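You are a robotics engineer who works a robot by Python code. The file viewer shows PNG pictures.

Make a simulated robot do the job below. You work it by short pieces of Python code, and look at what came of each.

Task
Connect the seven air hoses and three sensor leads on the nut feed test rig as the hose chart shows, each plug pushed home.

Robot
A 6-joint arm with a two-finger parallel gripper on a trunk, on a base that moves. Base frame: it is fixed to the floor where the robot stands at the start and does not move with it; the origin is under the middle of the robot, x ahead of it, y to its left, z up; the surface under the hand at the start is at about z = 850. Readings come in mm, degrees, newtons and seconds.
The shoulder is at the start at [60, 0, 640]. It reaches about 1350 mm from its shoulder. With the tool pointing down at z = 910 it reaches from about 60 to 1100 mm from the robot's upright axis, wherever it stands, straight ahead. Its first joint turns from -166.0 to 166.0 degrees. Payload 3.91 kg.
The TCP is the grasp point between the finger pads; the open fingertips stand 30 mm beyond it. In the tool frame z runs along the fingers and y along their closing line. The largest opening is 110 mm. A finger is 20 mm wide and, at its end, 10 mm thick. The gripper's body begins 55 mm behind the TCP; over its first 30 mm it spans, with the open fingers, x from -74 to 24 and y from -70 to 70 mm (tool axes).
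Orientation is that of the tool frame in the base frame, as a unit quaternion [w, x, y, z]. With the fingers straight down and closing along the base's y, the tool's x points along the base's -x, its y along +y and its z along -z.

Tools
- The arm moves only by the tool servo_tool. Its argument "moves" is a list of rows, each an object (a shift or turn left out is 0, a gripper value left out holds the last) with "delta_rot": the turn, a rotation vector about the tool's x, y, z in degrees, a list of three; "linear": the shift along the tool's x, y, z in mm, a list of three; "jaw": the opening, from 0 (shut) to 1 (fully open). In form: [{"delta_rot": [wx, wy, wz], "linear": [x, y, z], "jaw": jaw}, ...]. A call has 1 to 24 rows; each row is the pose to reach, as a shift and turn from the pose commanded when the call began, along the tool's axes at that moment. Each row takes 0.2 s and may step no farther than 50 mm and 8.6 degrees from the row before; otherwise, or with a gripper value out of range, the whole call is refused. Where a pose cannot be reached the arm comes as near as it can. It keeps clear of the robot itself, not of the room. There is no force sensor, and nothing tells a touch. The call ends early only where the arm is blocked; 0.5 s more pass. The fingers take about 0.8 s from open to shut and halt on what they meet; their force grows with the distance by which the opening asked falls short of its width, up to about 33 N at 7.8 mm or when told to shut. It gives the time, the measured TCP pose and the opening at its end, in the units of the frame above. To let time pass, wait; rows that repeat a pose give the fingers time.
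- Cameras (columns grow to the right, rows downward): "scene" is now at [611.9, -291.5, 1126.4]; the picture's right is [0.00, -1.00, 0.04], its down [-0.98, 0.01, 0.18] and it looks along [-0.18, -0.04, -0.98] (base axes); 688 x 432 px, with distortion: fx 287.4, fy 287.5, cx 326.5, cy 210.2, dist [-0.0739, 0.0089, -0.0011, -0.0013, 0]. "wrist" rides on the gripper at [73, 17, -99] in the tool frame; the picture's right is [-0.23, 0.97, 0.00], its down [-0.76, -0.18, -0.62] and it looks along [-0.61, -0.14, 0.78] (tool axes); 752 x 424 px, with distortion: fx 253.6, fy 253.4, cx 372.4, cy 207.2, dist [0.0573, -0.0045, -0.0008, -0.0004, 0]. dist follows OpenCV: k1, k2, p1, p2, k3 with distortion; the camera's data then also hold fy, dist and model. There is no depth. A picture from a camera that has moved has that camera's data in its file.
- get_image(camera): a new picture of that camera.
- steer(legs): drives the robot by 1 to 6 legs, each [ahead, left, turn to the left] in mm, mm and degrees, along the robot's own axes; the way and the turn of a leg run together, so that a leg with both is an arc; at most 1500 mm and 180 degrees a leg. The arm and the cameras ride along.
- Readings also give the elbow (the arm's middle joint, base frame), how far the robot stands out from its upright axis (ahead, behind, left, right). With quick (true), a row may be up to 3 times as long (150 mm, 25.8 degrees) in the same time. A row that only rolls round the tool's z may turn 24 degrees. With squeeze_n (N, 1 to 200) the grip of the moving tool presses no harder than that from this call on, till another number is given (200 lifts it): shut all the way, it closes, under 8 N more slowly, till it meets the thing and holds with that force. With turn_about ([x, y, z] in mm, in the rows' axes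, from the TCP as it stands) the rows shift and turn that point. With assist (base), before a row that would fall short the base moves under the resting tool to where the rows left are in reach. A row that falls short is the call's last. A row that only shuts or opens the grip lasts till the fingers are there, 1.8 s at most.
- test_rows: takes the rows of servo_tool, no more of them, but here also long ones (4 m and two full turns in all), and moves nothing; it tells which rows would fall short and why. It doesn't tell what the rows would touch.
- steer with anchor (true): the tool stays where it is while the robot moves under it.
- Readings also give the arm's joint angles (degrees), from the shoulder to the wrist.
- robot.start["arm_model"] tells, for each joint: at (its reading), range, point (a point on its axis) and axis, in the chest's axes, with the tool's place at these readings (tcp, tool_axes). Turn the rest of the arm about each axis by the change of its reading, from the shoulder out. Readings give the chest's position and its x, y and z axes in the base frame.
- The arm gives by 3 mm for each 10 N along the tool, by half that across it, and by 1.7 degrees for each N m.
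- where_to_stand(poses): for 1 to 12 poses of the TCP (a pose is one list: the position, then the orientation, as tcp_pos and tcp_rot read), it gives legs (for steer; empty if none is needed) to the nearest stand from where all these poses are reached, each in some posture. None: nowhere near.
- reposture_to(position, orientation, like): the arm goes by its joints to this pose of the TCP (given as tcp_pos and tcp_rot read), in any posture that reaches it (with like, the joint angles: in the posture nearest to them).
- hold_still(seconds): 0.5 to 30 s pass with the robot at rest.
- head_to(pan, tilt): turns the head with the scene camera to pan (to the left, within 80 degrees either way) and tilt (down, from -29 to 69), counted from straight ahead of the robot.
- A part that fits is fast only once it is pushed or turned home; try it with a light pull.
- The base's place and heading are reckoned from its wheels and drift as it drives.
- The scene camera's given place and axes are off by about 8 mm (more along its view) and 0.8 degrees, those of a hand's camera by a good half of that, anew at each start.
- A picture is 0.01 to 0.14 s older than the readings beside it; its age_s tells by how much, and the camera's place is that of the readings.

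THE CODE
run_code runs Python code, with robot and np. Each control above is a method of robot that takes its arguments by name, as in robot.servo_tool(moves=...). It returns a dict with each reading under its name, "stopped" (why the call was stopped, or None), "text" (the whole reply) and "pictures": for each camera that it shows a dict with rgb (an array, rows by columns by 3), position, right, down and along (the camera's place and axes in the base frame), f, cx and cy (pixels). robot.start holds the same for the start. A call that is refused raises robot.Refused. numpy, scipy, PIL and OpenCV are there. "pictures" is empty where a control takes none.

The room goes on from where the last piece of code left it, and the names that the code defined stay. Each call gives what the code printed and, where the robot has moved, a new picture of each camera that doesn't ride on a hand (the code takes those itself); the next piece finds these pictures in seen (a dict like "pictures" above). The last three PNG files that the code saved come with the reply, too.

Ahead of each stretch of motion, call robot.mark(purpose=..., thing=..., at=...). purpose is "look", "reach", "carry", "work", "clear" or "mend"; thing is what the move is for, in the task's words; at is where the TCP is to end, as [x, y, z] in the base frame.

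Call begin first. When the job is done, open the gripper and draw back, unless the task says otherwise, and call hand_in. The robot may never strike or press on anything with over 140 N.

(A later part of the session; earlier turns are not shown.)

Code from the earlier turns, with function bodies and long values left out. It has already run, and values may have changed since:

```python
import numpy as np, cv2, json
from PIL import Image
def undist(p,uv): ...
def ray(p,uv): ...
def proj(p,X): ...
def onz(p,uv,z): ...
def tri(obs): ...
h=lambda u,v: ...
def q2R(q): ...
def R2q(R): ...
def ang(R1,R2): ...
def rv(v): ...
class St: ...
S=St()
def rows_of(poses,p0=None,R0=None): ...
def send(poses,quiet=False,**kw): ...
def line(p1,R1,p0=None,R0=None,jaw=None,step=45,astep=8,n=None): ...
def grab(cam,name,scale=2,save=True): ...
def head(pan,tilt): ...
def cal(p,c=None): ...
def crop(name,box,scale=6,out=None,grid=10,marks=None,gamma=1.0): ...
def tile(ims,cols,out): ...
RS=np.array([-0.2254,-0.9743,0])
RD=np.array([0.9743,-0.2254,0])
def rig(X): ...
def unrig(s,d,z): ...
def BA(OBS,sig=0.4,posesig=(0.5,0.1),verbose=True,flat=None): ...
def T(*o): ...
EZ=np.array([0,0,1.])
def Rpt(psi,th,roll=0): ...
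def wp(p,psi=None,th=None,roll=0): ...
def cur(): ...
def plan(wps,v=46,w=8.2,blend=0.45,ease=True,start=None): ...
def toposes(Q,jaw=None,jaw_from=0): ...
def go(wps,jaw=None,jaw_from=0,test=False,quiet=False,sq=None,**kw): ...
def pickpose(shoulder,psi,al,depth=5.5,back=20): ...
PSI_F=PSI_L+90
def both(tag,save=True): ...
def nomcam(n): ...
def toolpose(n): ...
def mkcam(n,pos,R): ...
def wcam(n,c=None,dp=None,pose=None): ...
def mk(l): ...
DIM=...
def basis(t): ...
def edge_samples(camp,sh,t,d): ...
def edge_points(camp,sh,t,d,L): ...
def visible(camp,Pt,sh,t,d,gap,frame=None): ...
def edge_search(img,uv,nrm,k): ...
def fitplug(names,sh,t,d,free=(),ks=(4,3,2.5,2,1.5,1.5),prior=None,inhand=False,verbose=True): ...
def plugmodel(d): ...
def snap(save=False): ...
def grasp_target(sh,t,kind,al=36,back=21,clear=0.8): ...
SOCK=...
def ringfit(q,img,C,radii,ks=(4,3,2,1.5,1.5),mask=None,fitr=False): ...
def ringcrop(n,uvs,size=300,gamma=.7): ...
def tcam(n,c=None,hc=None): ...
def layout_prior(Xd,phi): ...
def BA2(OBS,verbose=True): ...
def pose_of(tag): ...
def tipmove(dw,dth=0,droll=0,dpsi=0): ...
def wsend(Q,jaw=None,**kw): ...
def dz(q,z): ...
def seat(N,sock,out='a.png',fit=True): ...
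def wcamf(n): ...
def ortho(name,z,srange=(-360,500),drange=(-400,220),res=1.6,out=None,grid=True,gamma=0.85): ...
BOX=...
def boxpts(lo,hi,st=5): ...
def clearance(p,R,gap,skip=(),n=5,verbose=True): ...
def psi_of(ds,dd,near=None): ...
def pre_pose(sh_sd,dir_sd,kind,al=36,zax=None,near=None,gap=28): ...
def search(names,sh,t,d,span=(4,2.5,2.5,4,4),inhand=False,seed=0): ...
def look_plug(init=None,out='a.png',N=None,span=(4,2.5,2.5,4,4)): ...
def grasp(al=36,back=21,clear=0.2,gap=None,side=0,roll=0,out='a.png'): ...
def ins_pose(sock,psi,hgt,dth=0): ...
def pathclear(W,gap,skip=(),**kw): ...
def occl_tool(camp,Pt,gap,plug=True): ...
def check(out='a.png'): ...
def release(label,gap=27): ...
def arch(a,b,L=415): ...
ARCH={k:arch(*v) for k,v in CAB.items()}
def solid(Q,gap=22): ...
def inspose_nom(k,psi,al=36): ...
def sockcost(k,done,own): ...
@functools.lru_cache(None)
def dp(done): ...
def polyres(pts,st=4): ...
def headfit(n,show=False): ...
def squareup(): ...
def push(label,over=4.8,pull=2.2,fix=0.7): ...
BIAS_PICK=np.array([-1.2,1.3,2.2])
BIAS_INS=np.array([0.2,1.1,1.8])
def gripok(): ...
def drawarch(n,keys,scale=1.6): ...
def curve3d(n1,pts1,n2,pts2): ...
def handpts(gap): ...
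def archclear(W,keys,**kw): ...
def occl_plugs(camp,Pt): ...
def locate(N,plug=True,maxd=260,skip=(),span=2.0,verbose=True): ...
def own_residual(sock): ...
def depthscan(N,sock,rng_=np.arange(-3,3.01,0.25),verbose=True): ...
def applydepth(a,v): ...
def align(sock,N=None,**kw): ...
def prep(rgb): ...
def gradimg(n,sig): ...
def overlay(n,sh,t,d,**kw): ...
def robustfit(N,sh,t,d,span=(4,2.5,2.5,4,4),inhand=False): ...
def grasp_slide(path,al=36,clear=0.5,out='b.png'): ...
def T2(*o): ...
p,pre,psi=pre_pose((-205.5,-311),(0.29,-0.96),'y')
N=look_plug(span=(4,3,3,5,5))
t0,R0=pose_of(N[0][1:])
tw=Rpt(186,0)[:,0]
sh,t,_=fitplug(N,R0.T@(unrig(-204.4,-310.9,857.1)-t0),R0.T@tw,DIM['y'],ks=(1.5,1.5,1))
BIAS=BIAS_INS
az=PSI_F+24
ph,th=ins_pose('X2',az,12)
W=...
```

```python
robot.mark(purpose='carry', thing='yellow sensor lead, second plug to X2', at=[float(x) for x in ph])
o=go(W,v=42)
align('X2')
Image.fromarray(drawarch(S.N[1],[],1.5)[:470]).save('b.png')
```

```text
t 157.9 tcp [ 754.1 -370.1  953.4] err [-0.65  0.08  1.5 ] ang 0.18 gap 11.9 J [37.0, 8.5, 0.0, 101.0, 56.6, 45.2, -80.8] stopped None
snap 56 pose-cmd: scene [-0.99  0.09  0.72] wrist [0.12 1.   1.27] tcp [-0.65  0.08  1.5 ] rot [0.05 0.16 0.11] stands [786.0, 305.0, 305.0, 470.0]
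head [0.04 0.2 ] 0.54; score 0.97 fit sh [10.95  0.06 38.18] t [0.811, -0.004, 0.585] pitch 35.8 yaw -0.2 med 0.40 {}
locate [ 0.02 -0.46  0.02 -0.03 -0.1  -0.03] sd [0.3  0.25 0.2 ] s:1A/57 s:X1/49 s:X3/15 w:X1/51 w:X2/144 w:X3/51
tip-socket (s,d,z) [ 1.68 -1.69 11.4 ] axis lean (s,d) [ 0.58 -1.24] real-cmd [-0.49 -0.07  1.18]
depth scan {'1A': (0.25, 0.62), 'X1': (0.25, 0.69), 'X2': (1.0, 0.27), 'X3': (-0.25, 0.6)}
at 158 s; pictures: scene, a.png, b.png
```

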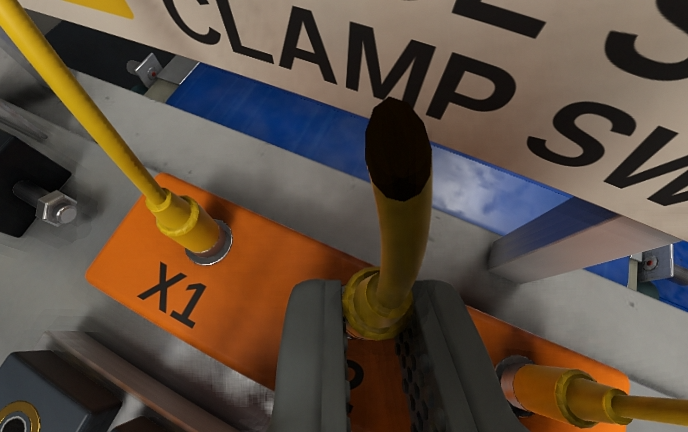

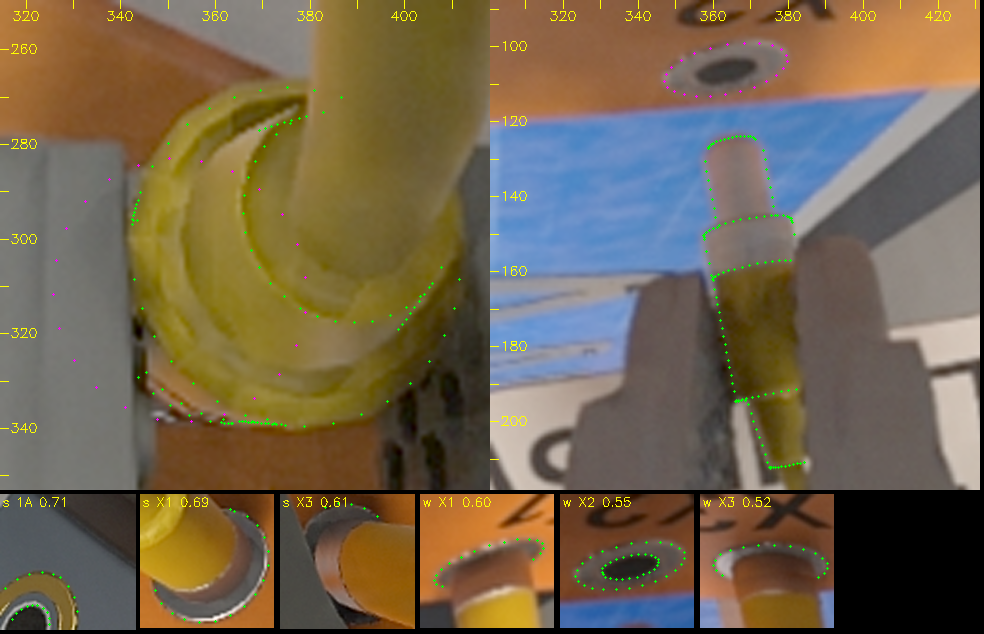

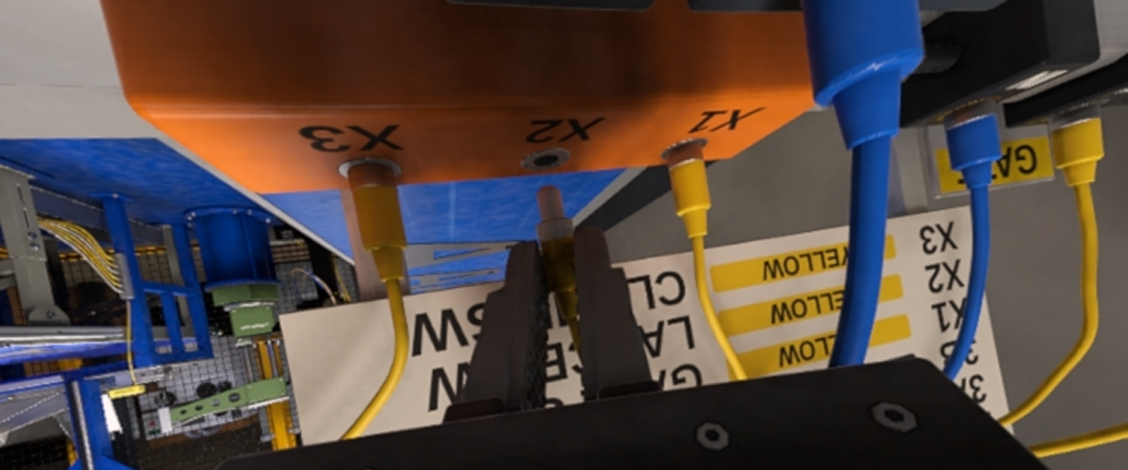

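```python
applydepth(0.2,S.v)
print(push(('yellow','X2')))
```

```text
offset now [ 1.62 -1.51 11.33]
entry: z lag 2.6; push: z lag 4.5 of 4.8; pull: z lag -3.1 of -2.2
snap 57 pose-cmd: scene [-0.85  0.06 -1.89] wrist [-0.2  -0.24  0.15] tcp [-0.06  0.83 -1.84] rot [0.2  0.65 0.16] stands [787.0, 305.0, 305.0, 468.0]
head [0.04 0.18] 0.57; fit sh [10.77  0.5  38.04] t [0.811, 0.008, 0.585] pitch 35.8 yaw 0.4 med 0.46 {}
locate [-0.12 -0.45 -0.66 -0.04 -0.12 -0.08] sd [0.21 0.21 0.22] s:X1/49 s:X3/10 w:1A/128 w:2A/47 w:3A/144 w:X1/51 w:X3/51
shoulder-face [-0.23 -0.52 -0.76] slip in hand -0.2
True
at 161 s; pictures: scene, a.png
```

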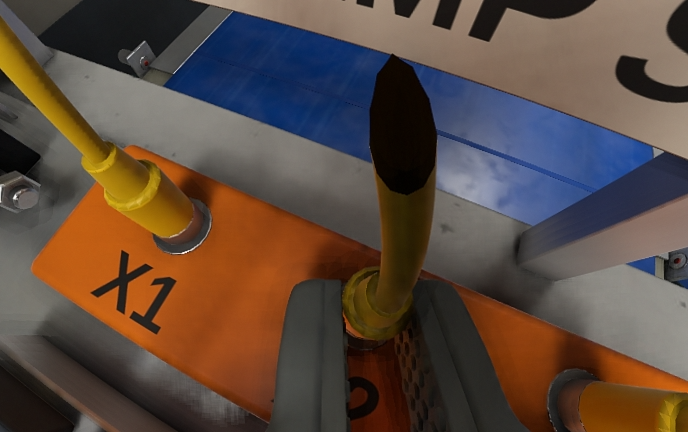

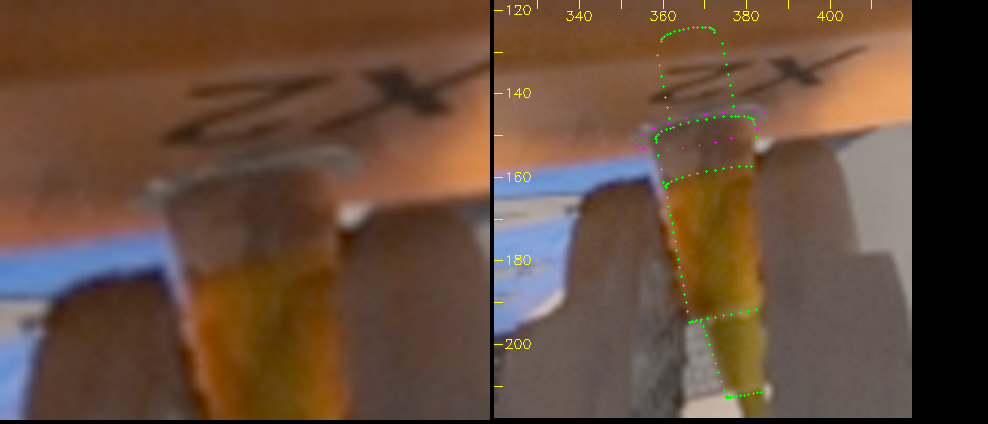

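```python
release(('yellow','X2'),gap=26)
robot.mark(purpose='reach', thing='red hose P-AIR, first plug', at=[float(x) for x in unrig(-42,-188,881)])
o=go([wp(S.p-170*S.R[:,2]),wp(unrig(140,-150,1090),165,-40)],jaw=0.27,jaw_from=4)
N=snap(); headfit(N[0]); locate(N,plug=False,maxd=330,verbose=False)
Image.fromarray(drawarch(N[1],[],2)[:640]).save('a.png')
ortho(N[0],857.5,(-200,470),(-340,-50),2,out='b.png');
```

```text
t 164.6 tcp [ 489.1 -355.1 1090.6] err [ 0.2  -0.01  0.6 ] ang 0.31 gap 30.0 J [46.8, -15.2, 0.0, 107.3, 24.5, 54.8, -39.9] stopped None
snap 58 pose-cmd: scene [-0.43  0.54  0.69] wrist [-0.51  0.04  1.95] tcp [ 0.2  -0.01  0.6 ] rot [ 0.2  -0.21 -0.33] stands [534.0, 305.0, 305.0, 404.0]
head [0.02 0.04] 0.55;
at 165 s; pictures: scene, a.png, b.png
```

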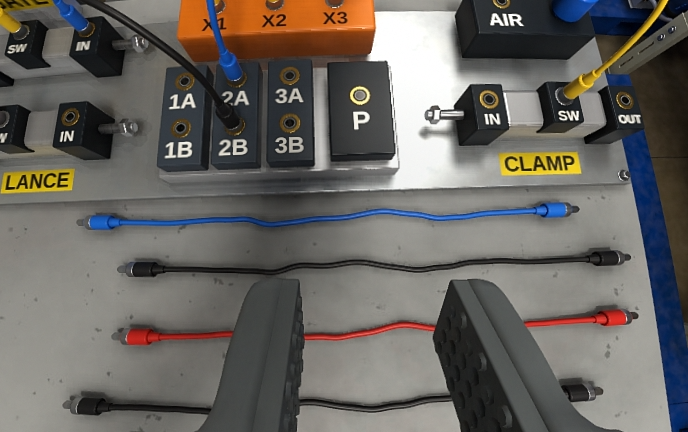

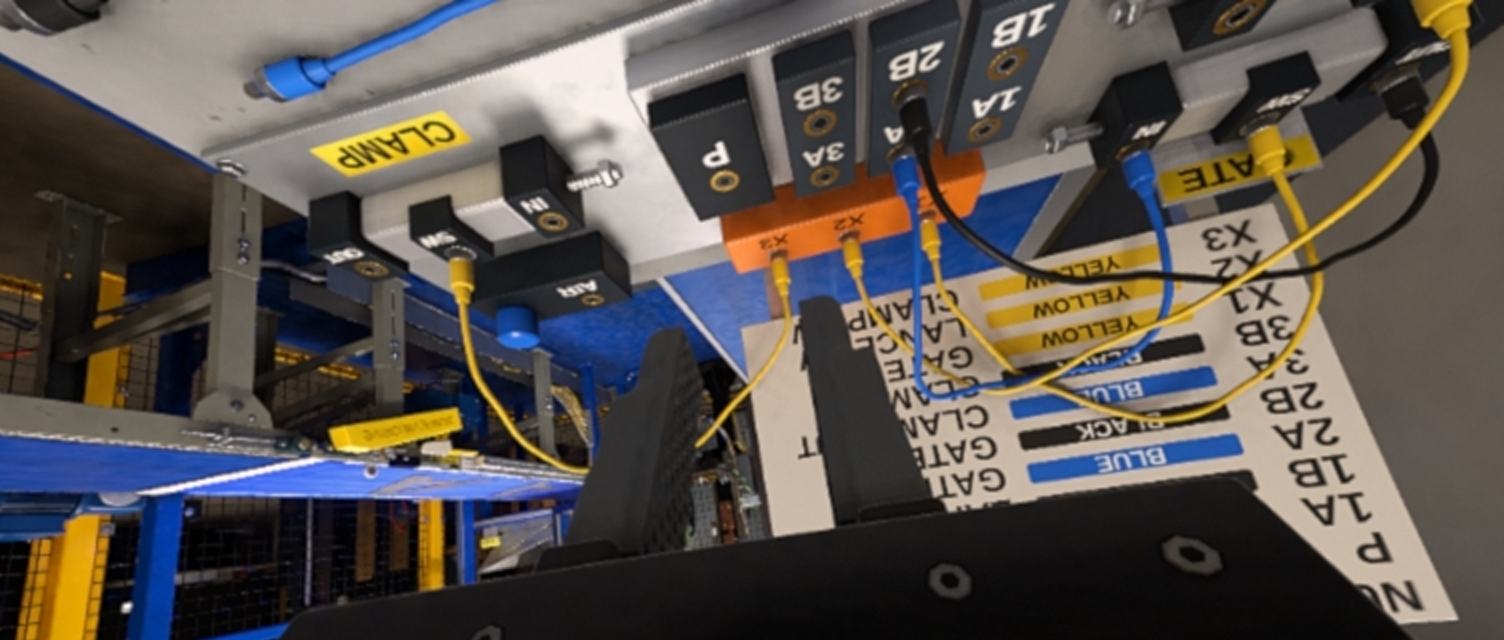

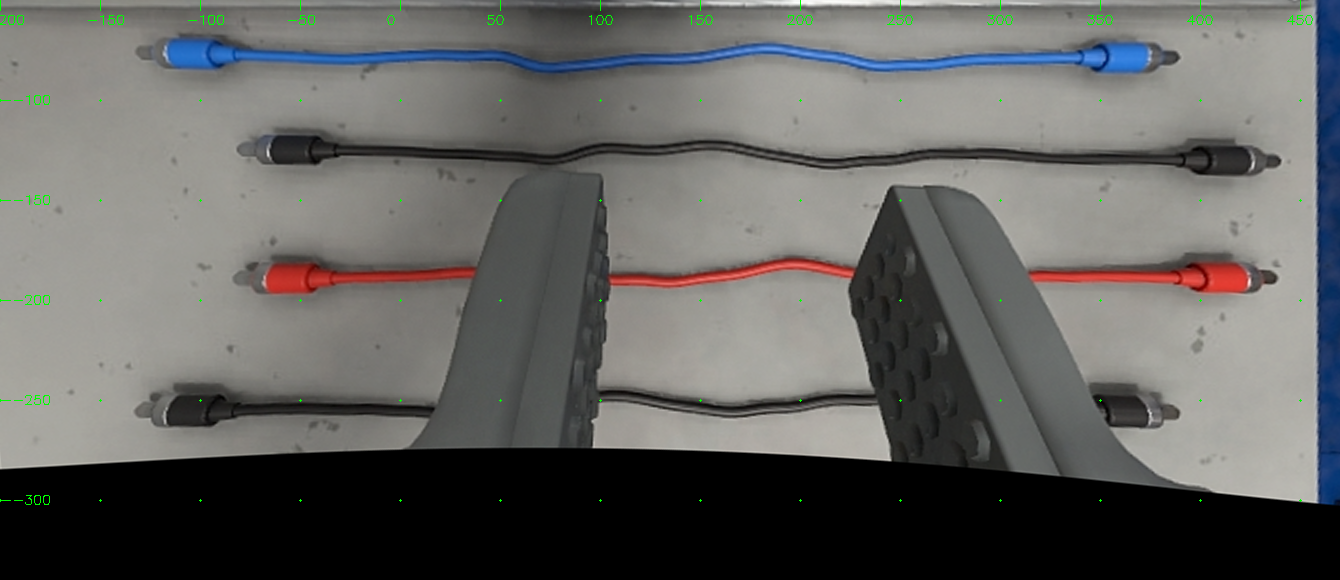

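```python
q=wcamf('s15'); 
for z in (922,926,930,934): print(z,rig(onz(q,h(856,78),z)),rig(onz(q,h(788,78),z))[0],rig(onz(q,h(936,95),z))[0])
print(rig(onz(q,h(826,227),897)),rig(onz(q,h(757,172),897)),rig(onz(wcamf('s16'),[440,72],897)))
print(T2(('s15',428,39),('w58',*h(517,338)),('w17',*h(582,352)),('w12',*h(317,304))))
BIAS=BIAS_PICK
p,pre,psi=pre_pose((-70,-188.3),(-1,0),'a',gap=30)
W=[wp(unrig(50,-190,1030),112,2),wp(pre+[0,0,50]+25*RS,psi+4,31),wp(pre,psi,36)]
archclear(W,['2b']); t_=go(W,test=True)
o=go(W)
N=look_plug()
sh,t,d_=fitplug(N,*S.fit,DIM['a'],free=['rb','rp','Lp','Lb'],ks=(2,1.5,1.5))
```

```text
922 [384.99 129.18 922.  ] 370.51674217684103 401.4618425803613
926 [383.11 124.12 926.  ] 369.308199533171 398.80614107264387
930 [381.22 119.07 930.  ] 368.0996568895008 396.15043956492644
934 [379.33 114.01 934.  ] 366.89111424583064 393.4947380572091
[383.1  110.26 897.  ] [367.65 126.69 897.  ] [387.34 111.04 897.  ]
(array([382.91, 120.89, 925.58]), array([6.33, 0.83, 0.84, 0.43]))
psi 77.0 finger/table 1  head/table 13  body/table 62  wrist/table 76  head/plate 89
arch: {'2b': [182, 175, 172, 161, 149, 141, 139, 136, 137]}
16 rows; every row is in reach
t 168.4 tcp [ 488.9 -184.   908.5] err [-1.42  1.51  1.65] ang 0.37 gap 30.0 J [37.0, -6.8, 0.0, 118.4, 32.4, 85.7, 58.4] stopped None
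snap 59 pose-cmd: scene [-1.15  0.88  1.7 ] wrist [-1.89  0.71  0.93] tcp [-1.42  1.51  1.65] rot [-0.26  0.2   0.15] stands [541.0, 305.0, 305.0, 377.0]
head [-0.04  0.14] 0.70; score 0.95 fit sh [ 5.79 -0.19 66.11] t [0.821, -0.001, 0.571] pitch 34.8 yaw -0.0 med 0.34 {}
world sh [ -69.49 -188.96  857.97] elev 0.9 psi 77.2
fit sh [ 5.46 -0.17 66.06] t [0.818, 0.001, 0.575] pitch 35.1 yaw 0.1 med 0.51 {'rb': 7.24, 'rp': 3.61, 'Lp': 12.88, 'Lb': 25.29}
at 168 s; pictures: scene, a.png
```

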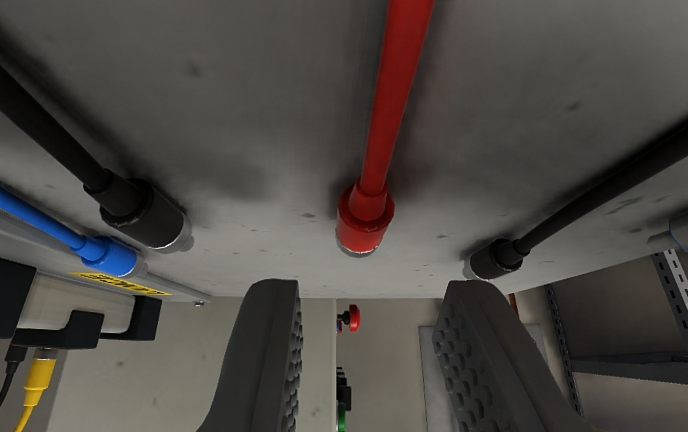

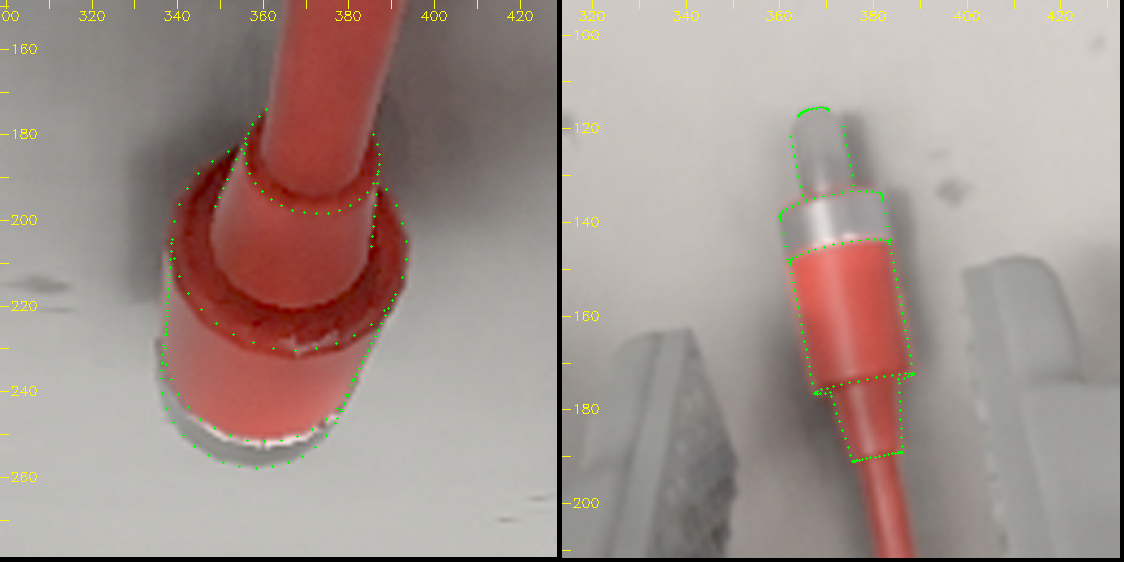

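```python
BOX['knob']=(367,401,110,144,927)
grasp(out='b.png',clear=0.3)
def tailchord(W,F,**kw): return [int(np.linalg.norm(q[:3]+Rpt(*q[3:])@(S.sh-36.5*S.t)-F)) for q in plan(W,**kw)]
if gripok():
    squareup(); BIAS=BIAS_INS; az=PSI_F
    ph,th=ins_pose('P',az,12); clearance(dz(ph,-24),Rpt(az,th),28)
    W=[wp(unrig(-60,-195,925),S.psi,33),wp(unrig(-128,-215,990),90,22),wp(unrig(60,-120,1050),140,-25),wp(ph+[0,0,45]-35*RD-10*RS,az-2,th+3),wp(ph,az,th)]
    print(tailchord(W,unrig(392,-188,857))); archclear(W,['2b','x3','2a']); t_=go(W,test=True)
    robot.mark(purpose='carry', thing='red hose, first plug to P', at=[float(x) for x in ph])
    o=go(W)
    align('P')
```

```text
t 170.1 tcp [ 492.1 -171.3  880.3] err [-0.99  1.51  0.55] ang 0.39 gap 13.4 J [35.5, -6.5, 0.0, 121.0, 33.0, 82.5, 57.9] stopped None
snap 60 pose-cmd: scene [-0.65  1.69  1.79] wrist [-1.13  0.92  1.75] tcp [-0.99  1.51  0.55] rot [-0.15  0.29  0.15] stands [544.0, 305.0, 305.0, 363.0]
head [0.   0.18] 0.54; score 0.95 fit sh [10.81  0.1  36.22] t [0.818, 0.0, 0.575] pitch 35.1 yaw 0.0 med 0.32 {}
depth 6.9 back 20.6
finger/Pblk 5  finger/valves 19  finger/mbase 36  finger/plate 45  body/valves 46
[435, 464, 494, 494, 484, 468, 451, 434, 418, 404, 390, 378, 366, 354, 343, 333, 328, 328]
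arch: {'2b': [141, 152, 139, 124, 116, 115, 92, 82, 88, 81], 'x3': [229, 282, 261, 245, 243, 224, 184, 137, 88, 82], '2a': [181, 189, 162, 142, 131, 119, 111, 103, 92, 86]}
18 rows; every row is in reach
t 174.8 tcp [ 633.7 -412.7  951. ] err [0.41 0.52 1.48] ang 0.30 gap 13.4 J [42.4, -1.6, 0.0, 113.6, 56.1, 28.7, -70.5] stopped None
snap 61 pose-cmd: scene [0.52 0.13 0.6 ] wrist [2.21 0.46 1.74] tcp [0.41 0.52 1.48] rot [ 0.05  0.2  -0.15] stands [667.0, 305.0, 305.0, 461.0]
head [0.12 0.06] 0.56; score 1.02 fit sh [11.13  0.49 36.4 ] t [0.824, 0.011, 0.566] pitch 34.5 yaw 0.6 med 0.20 {}
locate [-0.28 -0.6  -0.99 -0.02 -0.25 -0.07] sd [0.19 0.18 0.16] s:2A/48 s:3A/144 s:2B/45 s:3B/128 s:P/6 s:CIN/82 s:X1/51 s:X2/51 s:X3/50 w:1A/23 w:2A/48 w:3A/144 w:2B/17 w:3B/144 w:P/144 w:CIN/144 w:CSW/51 w:X3/52
tip-socket (s,d,z) [ 0.95  0.7  10.13] axis lean (s,d) [-0.21 -0.6 ] real-cmd [ 0.77 -0.23  0.28]
depth scan {'2A': (0.0, 0.6), '3A': (0.0, 0.65), '2B': (-0.25, 0.64), '3B': (-0.25, 0.64), 'P': (0.25, 0.73), 'CIN': (-0.5, 0.7), 'X2': (0.25, 0.68), 'X3': (1.5, 0.69)}
at 175 s; pictures: scene, b.png, a.png
```

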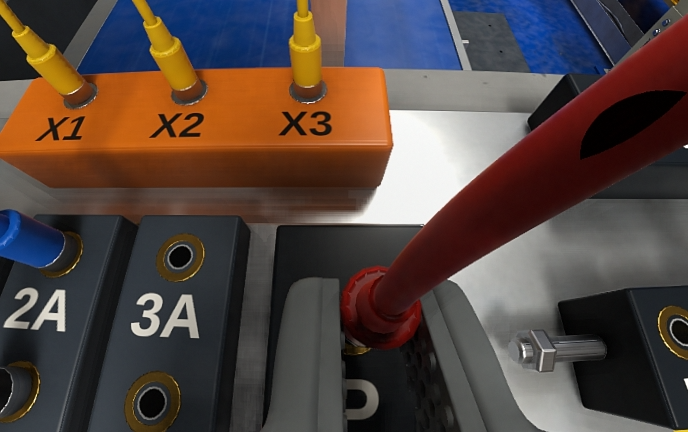

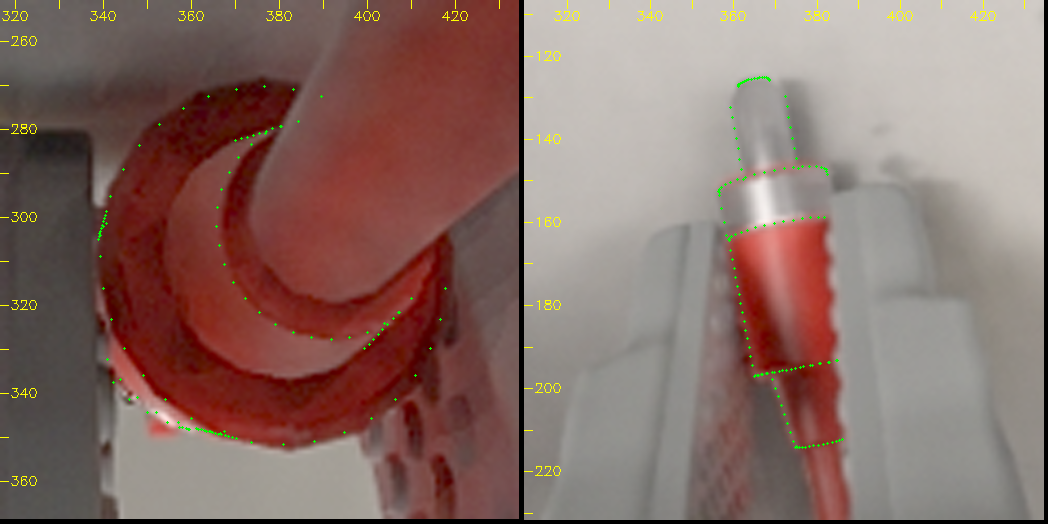

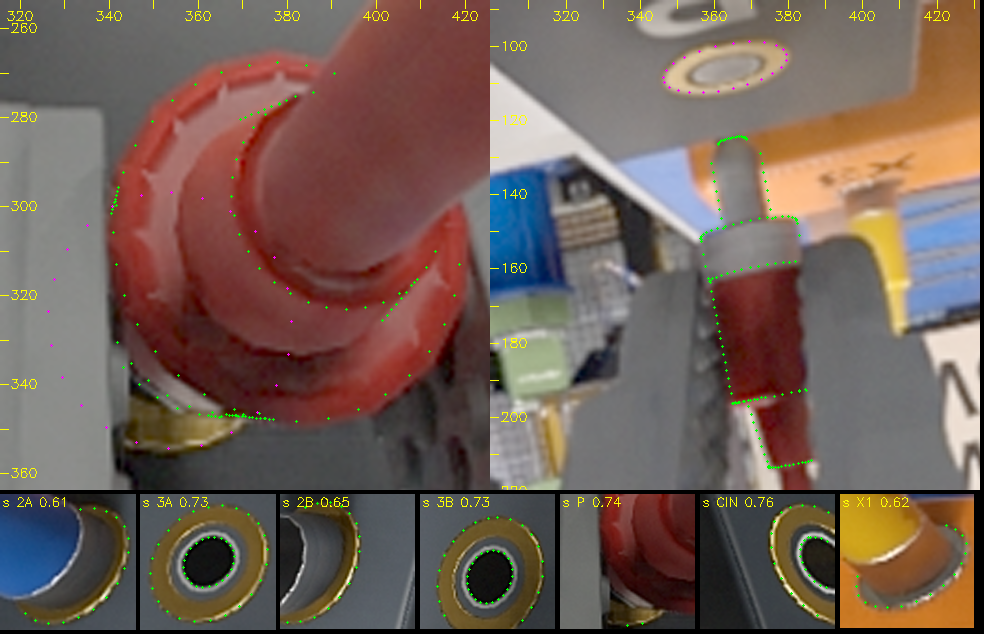

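```python
print(push(('red','P')))
```

```text
entry: z lag 2.4; push: z lag 4.5 of 4.8; pull: z lag -2.7 of -2.2
snap 62 pose-cmd: scene [ 0.19  0.81 -2.27] wrist [ 2.08  0.23 -1.27] tcp [-0.02  1.82 -1.82] rot [-0.3   0.19  0.01] stands [666.0, 305.0, 305.0, 458.0]
head [0.14 0.08] 0.56; fit sh [11.06  0.43 36.24] t [0.823, 0.008, 0.568] pitch 34.6 yaw 0.5 med 0.29 {}
locate [-0.24 -0.94 -0.17  0.06 -0.17  0.1 ] sd [0.27 0.27 0.31] s:2A/36 s:3A/144 s:3B/105 s:X1/51 s:X2/51 s:X3/51 w:2B/48 w:3B/144
shoulder-face [-0.53 -0.5   0.31] slip in hand -0.2
True
at 178 s; pictures: scene, a.png
```

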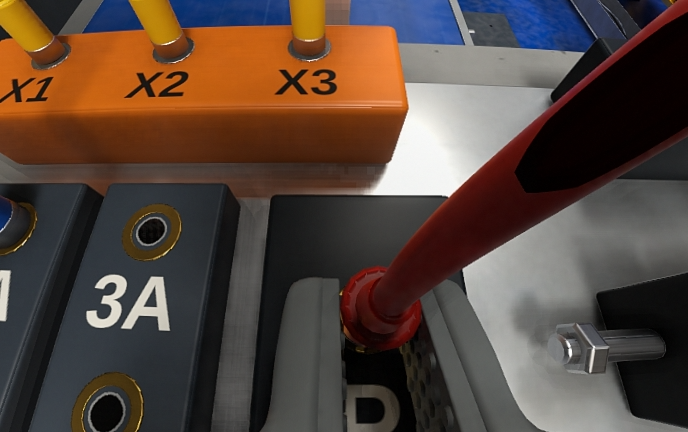

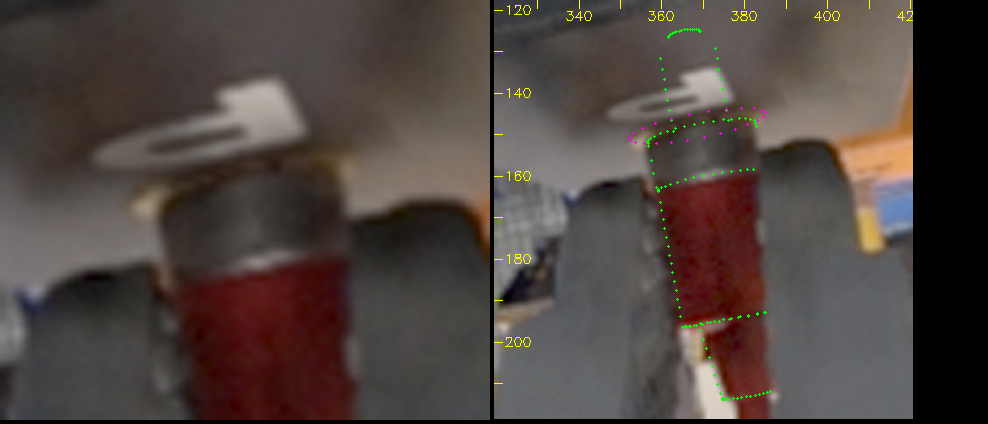

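```python
release(('red','P'),gap=28)
robot.mark(purpose='reach', thing='red hose P-AIR, second plug', at=[float(x) for x in unrig(385,-180,881)])
o=go([wp(S.p-130*S.R[:,2]-12*RS),wp(unrig(210,-190,1080),175,-35),wp(unrig(380,-215,1060),185,-10)])
N=snap(); headfit(N[0])
ortho(N[0],858,(240,500),(-290,-70),3.5,out='a.png');
```

```text
t 181.9 tcp [ 371.5 -573.5 1061.7] err [0.03 0.77 1.7 ] ang 0.32 gap 28.1 J [64.5, 4.1, 0.0, 86.8, 9.5, 85.7, -69.9] stopped None
snap 63 pose-cmd: scene [-0.72  1.03  1.78] wrist [-0.06  2.34  3.07] tcp [0.03 0.77 1.7 ] rot [ 0.24 -0.03 -0.13] stands [466.0, 305.0, 305.0, 633.0]
head [-0.16  0.16] 0.67;
at 182 s; pictures: scene, a.png
```

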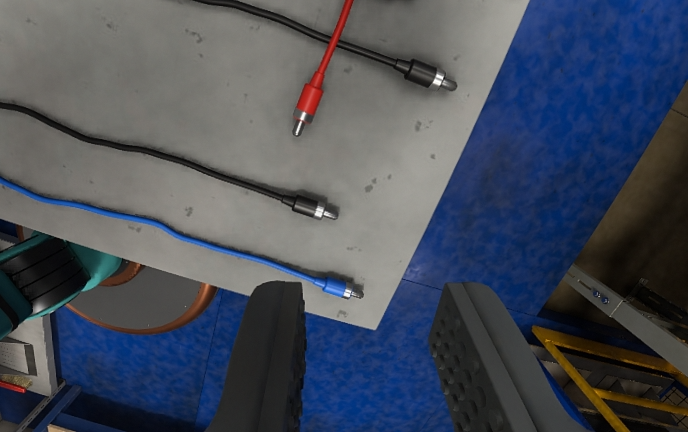

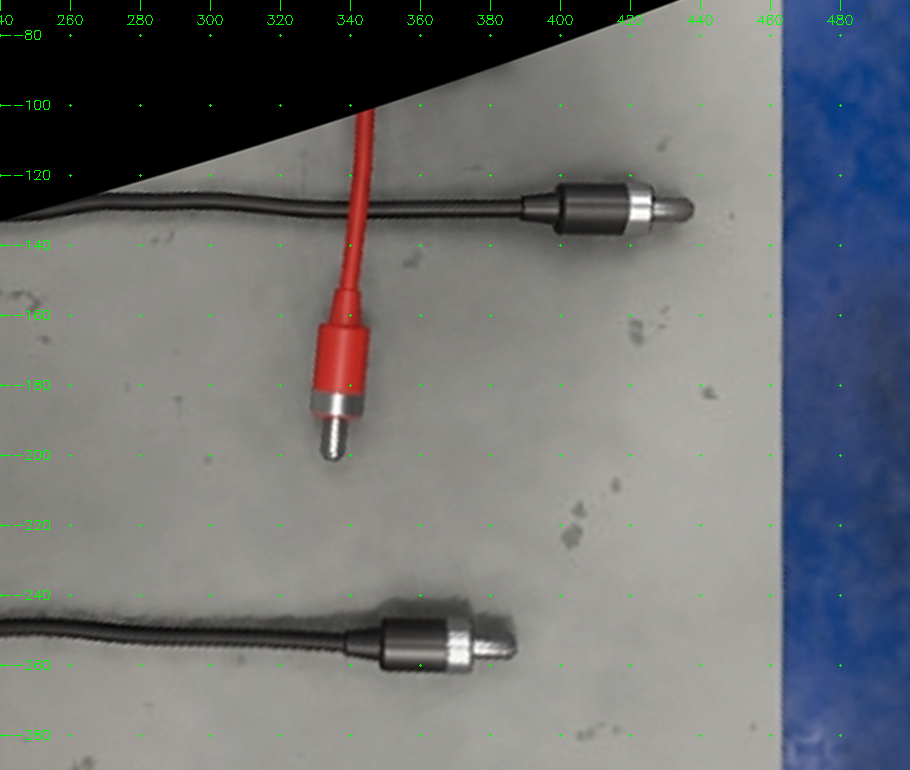

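```python
BIAS=BIAS_PICK
def pre_pose2(sh_sd,dir_sd,kind,el,al,gap=28):
    psi=psi_of(*dir_sd); tw=np.cos(np.radians(el))*Rpt(psi,0)[:,0]+np.sin(np.radians(el))*EZ; shw=unrig(*sh_sd,857.7)
    S.exp=(shw,tw); S.kind=kind; R=Rpt(psi,al); p=shw-21*tw-[0,0,6.5]-R@np.array([-10,0,30.])-BIAS
    print('psi %.1f'%psi,end=' '); clearance(p,R,gap); return p,p-22*R[:,2]+[0,0,10],psi
p,pre,psi=pre_pose2((336,-189),(-0.08,-1),'a',-11,27)
W=[wp(pre+[0,0,60]-10*RD,psi+3,19),wp(pre,psi,27)]
archclear(W,['x3']); t_=go(W,test=True)
robot.mark(purpose='reach', thing='red hose P-AIR, second plug', at=[float(x) for x in p])
o=go(W)
N=look_plug(span=(3,2,3,8,4))
```

```text
psi 162.4 finger/table 5  head/CSW 23  head/CLAMP 24  head/plate 31  head/table 32
arch: {'x3': [183, 117, 42, 5, 5]}
7 rows; every row is in reach
t 184.0 tcp [ 442.4 -546.9  915.7] err [0.82 2.34 1.82] ang 0.21 gap 28.1 J [50.8, 15.1, 0.0, 90.1, -14.7, 97.4, -32.1] stopped None
snap 64 pose-cmd: scene [-0.69  1.54  2.17] wrist [-0.01  1.56  0.48] tcp [0.82 2.34 1.82] rot [-0.21  0.05 -0.04] stands [602.0, 305.0, 305.0, 635.0]
head [-0.16  0.08] 0.46; score 0.99 fit sh [ 5.88 -0.41 68.21] t [0.882, 0.01, 0.471] pitch 28.1 yaw 0.6 med 0.32 {}
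world sh [ 335.77 -188.84  857.26] elev -1.1 psi 161.8
at 184 s; pictures: scene, a.png
```

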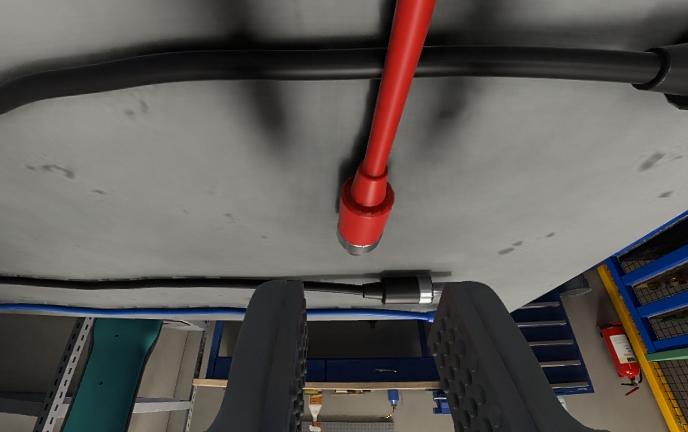

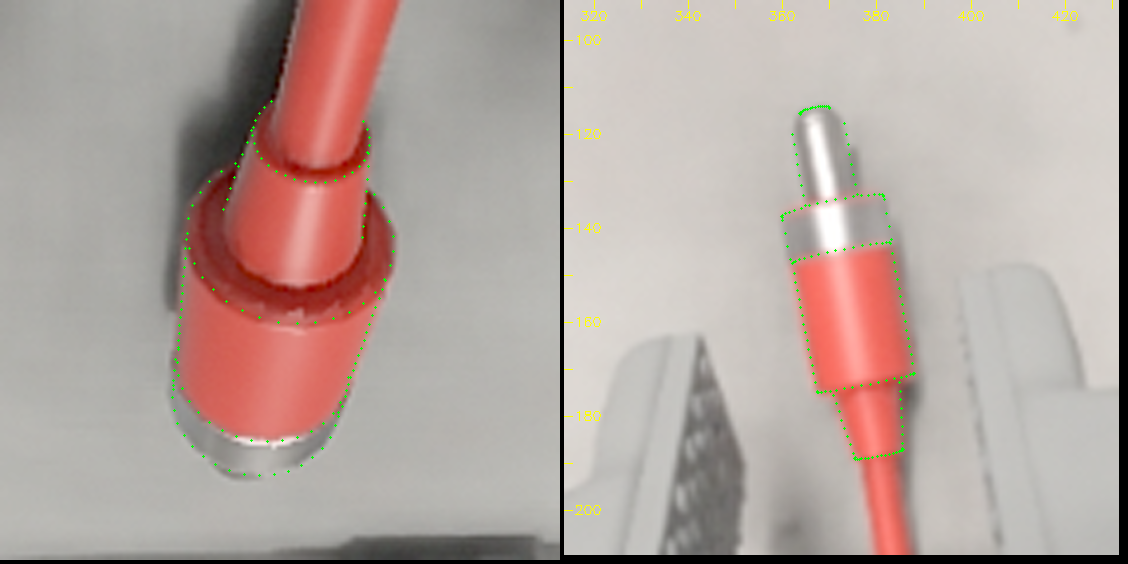

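```python
sh,t=S.fit; shw=S.p+S.R@sh+BIAS
for al in (33,35):
    p,R=pickpose(shw,161.8,al,depth=7,back=21); print(al,'arch',int(solid((ARCH['x3']-p)@R,28).min()),end=' '); clearance(p-BIAS,R,28)
kn=unrig(384,127,0); ph_=np.linspace(0,2*np.pi,60); KN=np.array([kn+[r*np.cos(a),r*np.sin(a),z] for a in ph_ for r,z in [(17.5,923),(15,926),(8,926),(17.5,910)]])
for al in (33,35):
  for az in (-20,-10,40,45,50,55,60,65,70):
    p,R=inspose_nom('AIR',PSI_F+az,al); c_=[x for x in clearance(p-BIAS,R,24,verbose=False) if x[2] not in('knob','AIR')]
    print(al,az,'knob closed/open %.0f %.0f'%(solid((KN-p)@R,14).min(),solid((KN-p)@R,24).min()),'arch %.0f'%min(solid((ARCH['x3']-p-EZ*b_)@R,14).min() for b_ in range(0,200,12)),['%s/%s %.0f'%(b,c,a) for a,b,c in c_[:2]])
```

```text
33 arch 14 finger/table 1  head/CLAMP 14  head/CSW 17  head/plate 17  head/table 18
35 arch 3 finger/table 1  head/CLAMP 13  head/plate 14  head/table 15  head/CSW 15
33 -20 knob closed/open 33 29 arch -36 ['cam/CLAMP 3', 'cam/Crod 11']
33 -10 knob closed/open 31 26 arch -33 ['cam/CLAMP -1', 'body/plug CSW+ 6']
33 40 knob closed/open 6 2 arch -6 ['cam/CLAMP -5', 'wrist/plug CSW+ 5']
33 45 knob closed/open 3 -0 arch -1 ['cam/CLAMP -5', 'body/plug CSW+ 7']
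33 50 knob closed/open 1 -1 arch 8 ['cam/CLAMP -4', 'body/plug CSW+ 6']
33 55 knob closed/open 0 -1 arch 17 ['cam/CLAMP -2', 'body/plug CSW+ 12']
33 60 knob closed/open 0 -0 arch 25 ['cam/CLAMP -0', 'body/plug CSW 19']
33 65 knob closed/open 1 1 arch 31 ['cam/CLAMP 2', 'body/plug CSW 25']
33 70 knob closed/open 2 2 arch 36 ['cam/CLAMP 6', 'body/plug CSW 33']
35 -20 knob closed/open 33 29 arch -33 ['cam/CLAMP 4', 'cam/Crod 16']
35 -10 knob closed/open 31 26 arch -30 ['cam/CLAMP 4', 'body/plug CSW+ 9']
35 40 knob closed/open 7 3 arch -6 ['cam/CLAMP 1', 'cam/CSW 8']
35 45 knob closed/open 4 1 arch -1 ['cam/CLAMP 1', 'body/plug CSW+ 10']
35 50 knob closed/open 3 0 arch 8 ['cam/CLAMP 1', 'body/plug CSW+ 9']
35 55 knob closed/open 2 1 arch 17 ['cam/CLAMP 3', 'body/plug CSW+ 13']
35 60 knob closed/open 2 2 arch 25 ['cam/CLAMP 5', 'body/plug CSW+ 20']
35 65 knob closed/open 3 3 arch 31 ['cam/CLAMP 8', 'body/plug CSW 26']
35 70 knob closed/open 4 4 arch 36 ['cam/CLAMP 11', 'body/plug CSW 34']
at 184 s; pictures: none, as the robot has not moved
```

```python
q=tcam('w2')
for nm,y,pts in [('L far',-55.9,[(287,202.5),(275,232),(262,262),(253,285)]),('L near',-55.9,[(272.5,177),(255,207),(232,248),(212,283)]),('R far',55.9,[(477.5,167),(495,195),(512,220),(527,243)])]:
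    out=[]
    for uv in pts:
        o_,v_=ray(q,uv); out.append(np.round((o_+v_*(y-o_[1])/v_[1])[[0,2]],1).tolist())
    print(nm,out)
print('label',T2(('w8',*h(332,328)),('w15',*h(435,347)),('w17',*h(483,472))),T2(('w8',*h(128,372)),('w15',*h(283,380)),('w17',*h(360,485))))
for az in (70,75,80,85):
    p,R=inspose_nom('AIR',PSI_F+az,35); print(az,'knob %.0f'%solid((KN-p)@R,14).min(),robot.test_rows(moves=rows_of([(p+[0,0,150],R,None),(p,R,None)]))['text'])
tile([crop('w2',(150,165,310,305),4,gamma=.55),crop('w2',(460,120,620,260),4,gamma=.55)],2,'a.png')
```

```text
L far [[-9.2, 29.4], [-9.9, 4.3], [-10.0, -15.7], [-10.6, -27.7]]
L near [[9.4, 29.3], [9.3, 2.1], [8.8, -23.5], [8.4, -39.5]]
R far [[-9.5, 28.4], [-10.2, 3.3], [-9.8, -14.8], [-10.1, -27.4]]
label (array([1545.67, 1428.11,  507.1 ]), array([0.39, 1.  , 1.03])) (array([1600.25,  990.2 ,  645.82]), array([0.24, 0.55, 0.44]))
70 knob 4 every row is in reach
75 knob 4 every row is in reach
80 knob 5 would fall short: row 1, 2 (row 1: joint 5 at its end (1 is at the shoulder); short by 30.0 mm and 10.0 degrees; another posture of the arm reaches the last pose; with assist the robot looks for a place from which the rows are in reach)
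85 knob 5 would fall short: row 1, 2 (row 1: joint 5 at its end (1 is at the shoulder); short by 56.0 mm and 19.0 degrees; another posture of the arm reaches the last pose; with assist the robot looks for a place from which the rows are in reach)
at 184 s; pictures: scene, a.png
```

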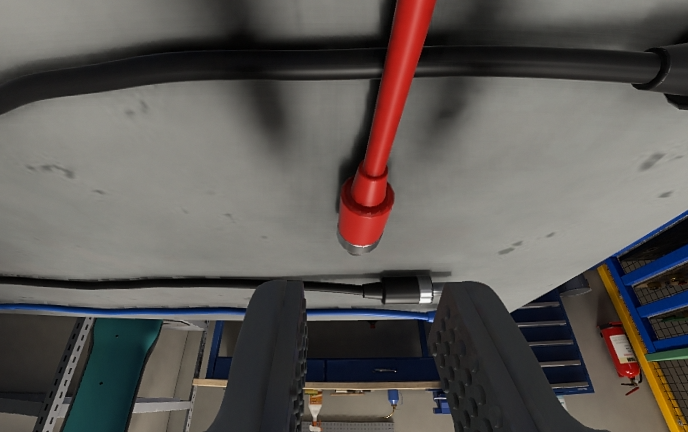

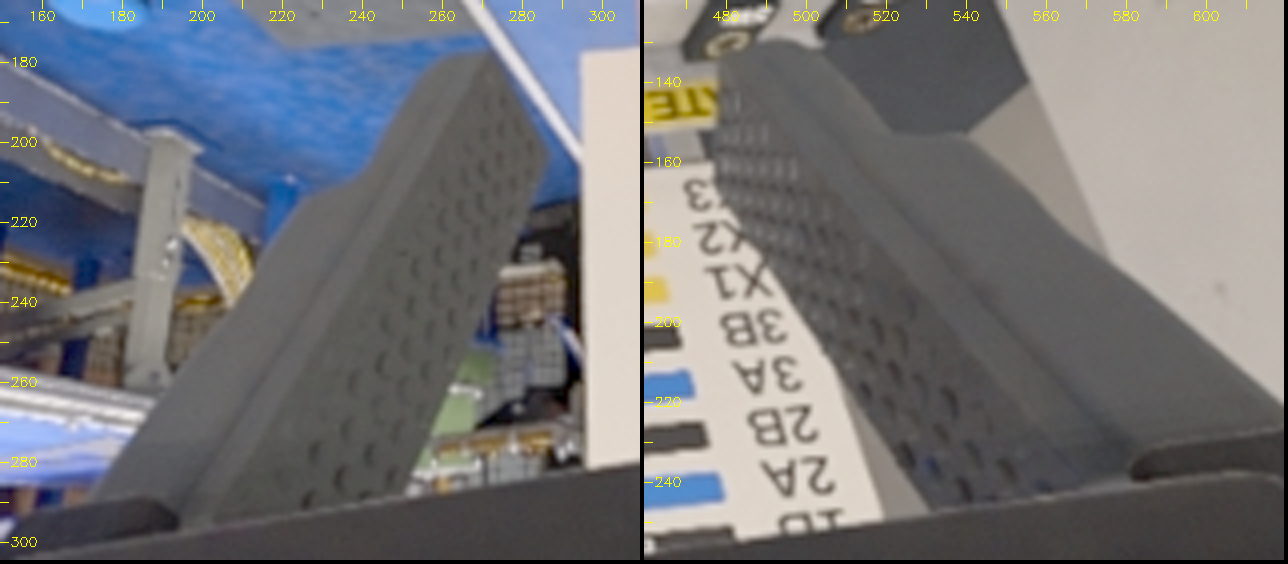

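```python
grasp(al=34,back=22,clear=0.3,out='b.png'); print(gripok())
squareup(); BIAS=BIAS_INS; az=PSI_F+67
ph,th=ins_pose('AIR',az,12); clearance(dz(ph,-24.3),Rpt(az,th),14); print('knob',solid((KN-ph-BIAS+[0,0,24.3])@Rpt(az,th),14).min()+2.5)
W=[wp(S.p+[0,0,80]-15*RD+5*RS,S.psi+4,24),wp(unrig(400,-110,1085),200,-18),wp(unrig(392,70,1115),az-6,-47),wp(ph+[0,0,125]+8*RS,az,th),wp(ph,az,th)]
pathclear(W,14); archclear(W,['x3']); print(tailchord(W,SOCK['P']+[0,0,37])); t_=go(W,test=True)
```

```text
t 185.6 tcp [ 435.4 -546.4  880.7] err [-0.51  1.79  1.02] ang 0.20 gap 13.5 J [50.2, 17.4, 0.0, 91.8, -17.6, 99.9, -30.4] stopped None
snap 65 pose-cmd: scene [-0.47  1.93  2.57] wrist [0.08 2.34 2.42] tcp [-0.51  1.79  1.02] rot [-0.17  0.12 -0.13] stands [618.0, 305.0, 305.0, 643.0]
head [-0.18  0.1 ] 0.43; score 0.93 fit sh [11.57  0.11 37.41] t [0.811, 0.002, 0.585] pitch 35.8 yaw 0.1 med 0.32 {}
depth 6.6 back 21.8
True
finger/knob 1  finger/AIR 6  cam/CLAMP 12  body/knob 14  body/plug CSW 30
knob 7.48806919291566
0:finger/table 26 | 1:head/plug CSW+ 65 | 2:finger/table 92 | 3:head/plug CSW+ 113 | 4:head/plug CSW+ 128 | 5:head/plug CSW+ 147 | 6:finger/plug CSW+ 152 | 7:finger/plug CSW+ 149 | 8:finger/plug CSW+ 147 | 9:finger/plug CSW+ 144 | 10:finger/plug CSW+ 141 | 11:finger/plug CSW+ 138 | 12:finger/plug CSW+ 140 | 13:finger/plug CSW+ 144 | 14:finger/knob 142 | 15:finger/knob 112 | 16:finger/knob 75 | 17:finger/knob 37 | 18:finger/knob 20
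arch: {'x3': [10, 39, 85, 111, 118, 87, 60, 59, 42, 33, 33]}
[261, 260, 260, 260, 263, 266, 270, 273, 275, 274, 272, 271, 271, 271, 258, 233, 210, 193, 189]
19 rows; every row is in reach
at 186 s; pictures: scene, b.png
```

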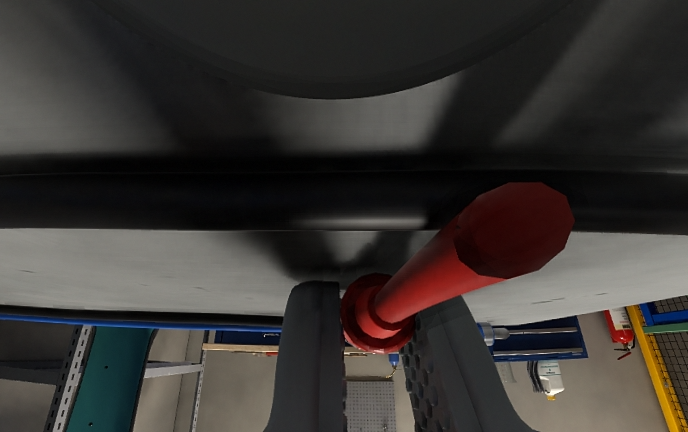

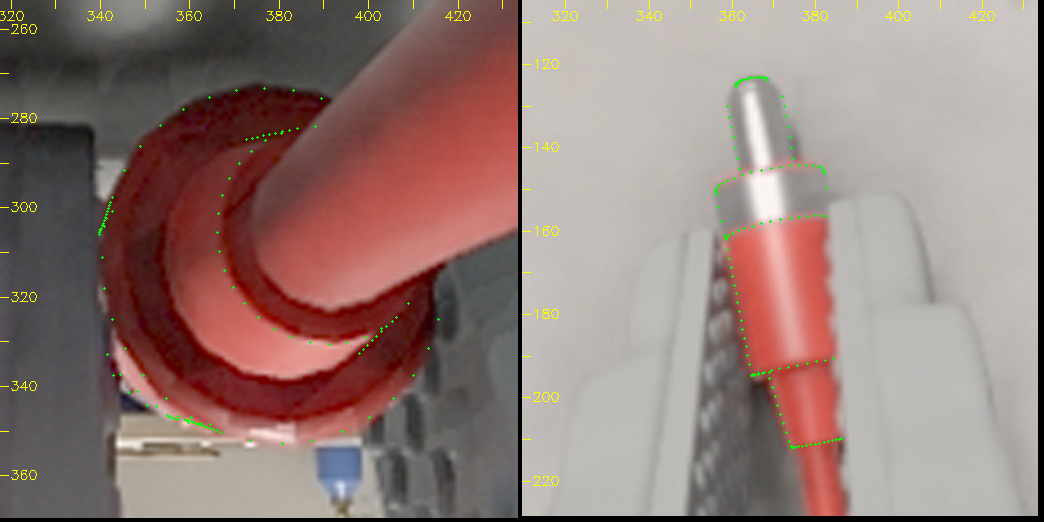

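```python
robot.mark(purpose='carry', thing='red hose, second plug to AIR', at=[float(x) for x in ph])
o=go(W,v=42)
align('AIR')
Image.fromarray(drawarch(S.N[1],[],1.5)[:470]).save('b.png')
```

```text
t 189.9 tcp [ 712.6 -611.1  952.5] err [ 0.31 -0.38  1.32] ang 0.14 gap 13.5 J [53.4, 34.6, 0.0, 62.7, 51.7, 99.4, -106.5] stopped None
snap 66 pose-cmd: scene [ 0.22 -0.11  0.91] wrist [-0.14  1.33  2.23] tcp [ 0.31 -0.38  1.32] rot [ 0.02 -0.11  0.17] stands [752.0, 305.0, 305.0, 812.0]
head [-0.02  0.44] 0.41; score 1.06 fit sh [12.32  0.39 37.32] t [0.811, -0.003, 0.585] pitch 35.8 yaw -0.2 med 0.24 {}
locate [ 0.09 -0.36 -0.46  0.09 -0.05  0.17] sd [0.41 0.39 0.31] s:3A/144 s:P/48 s:CIN/134 s:X3/51 w:CIN/136 w:AIR/144
tip-socket (s,d,z) [ 1.37 -0.12 10.75] axis lean (s,d) [-0.13  0.18] real-cmd [ 0.22 -0.08  1.03]
depth scan {'CIN': (-0.25, 0.73), 'AIR': (0.75, 0.39)}
at 190 s; pictures: scene, a.png, b.png
```

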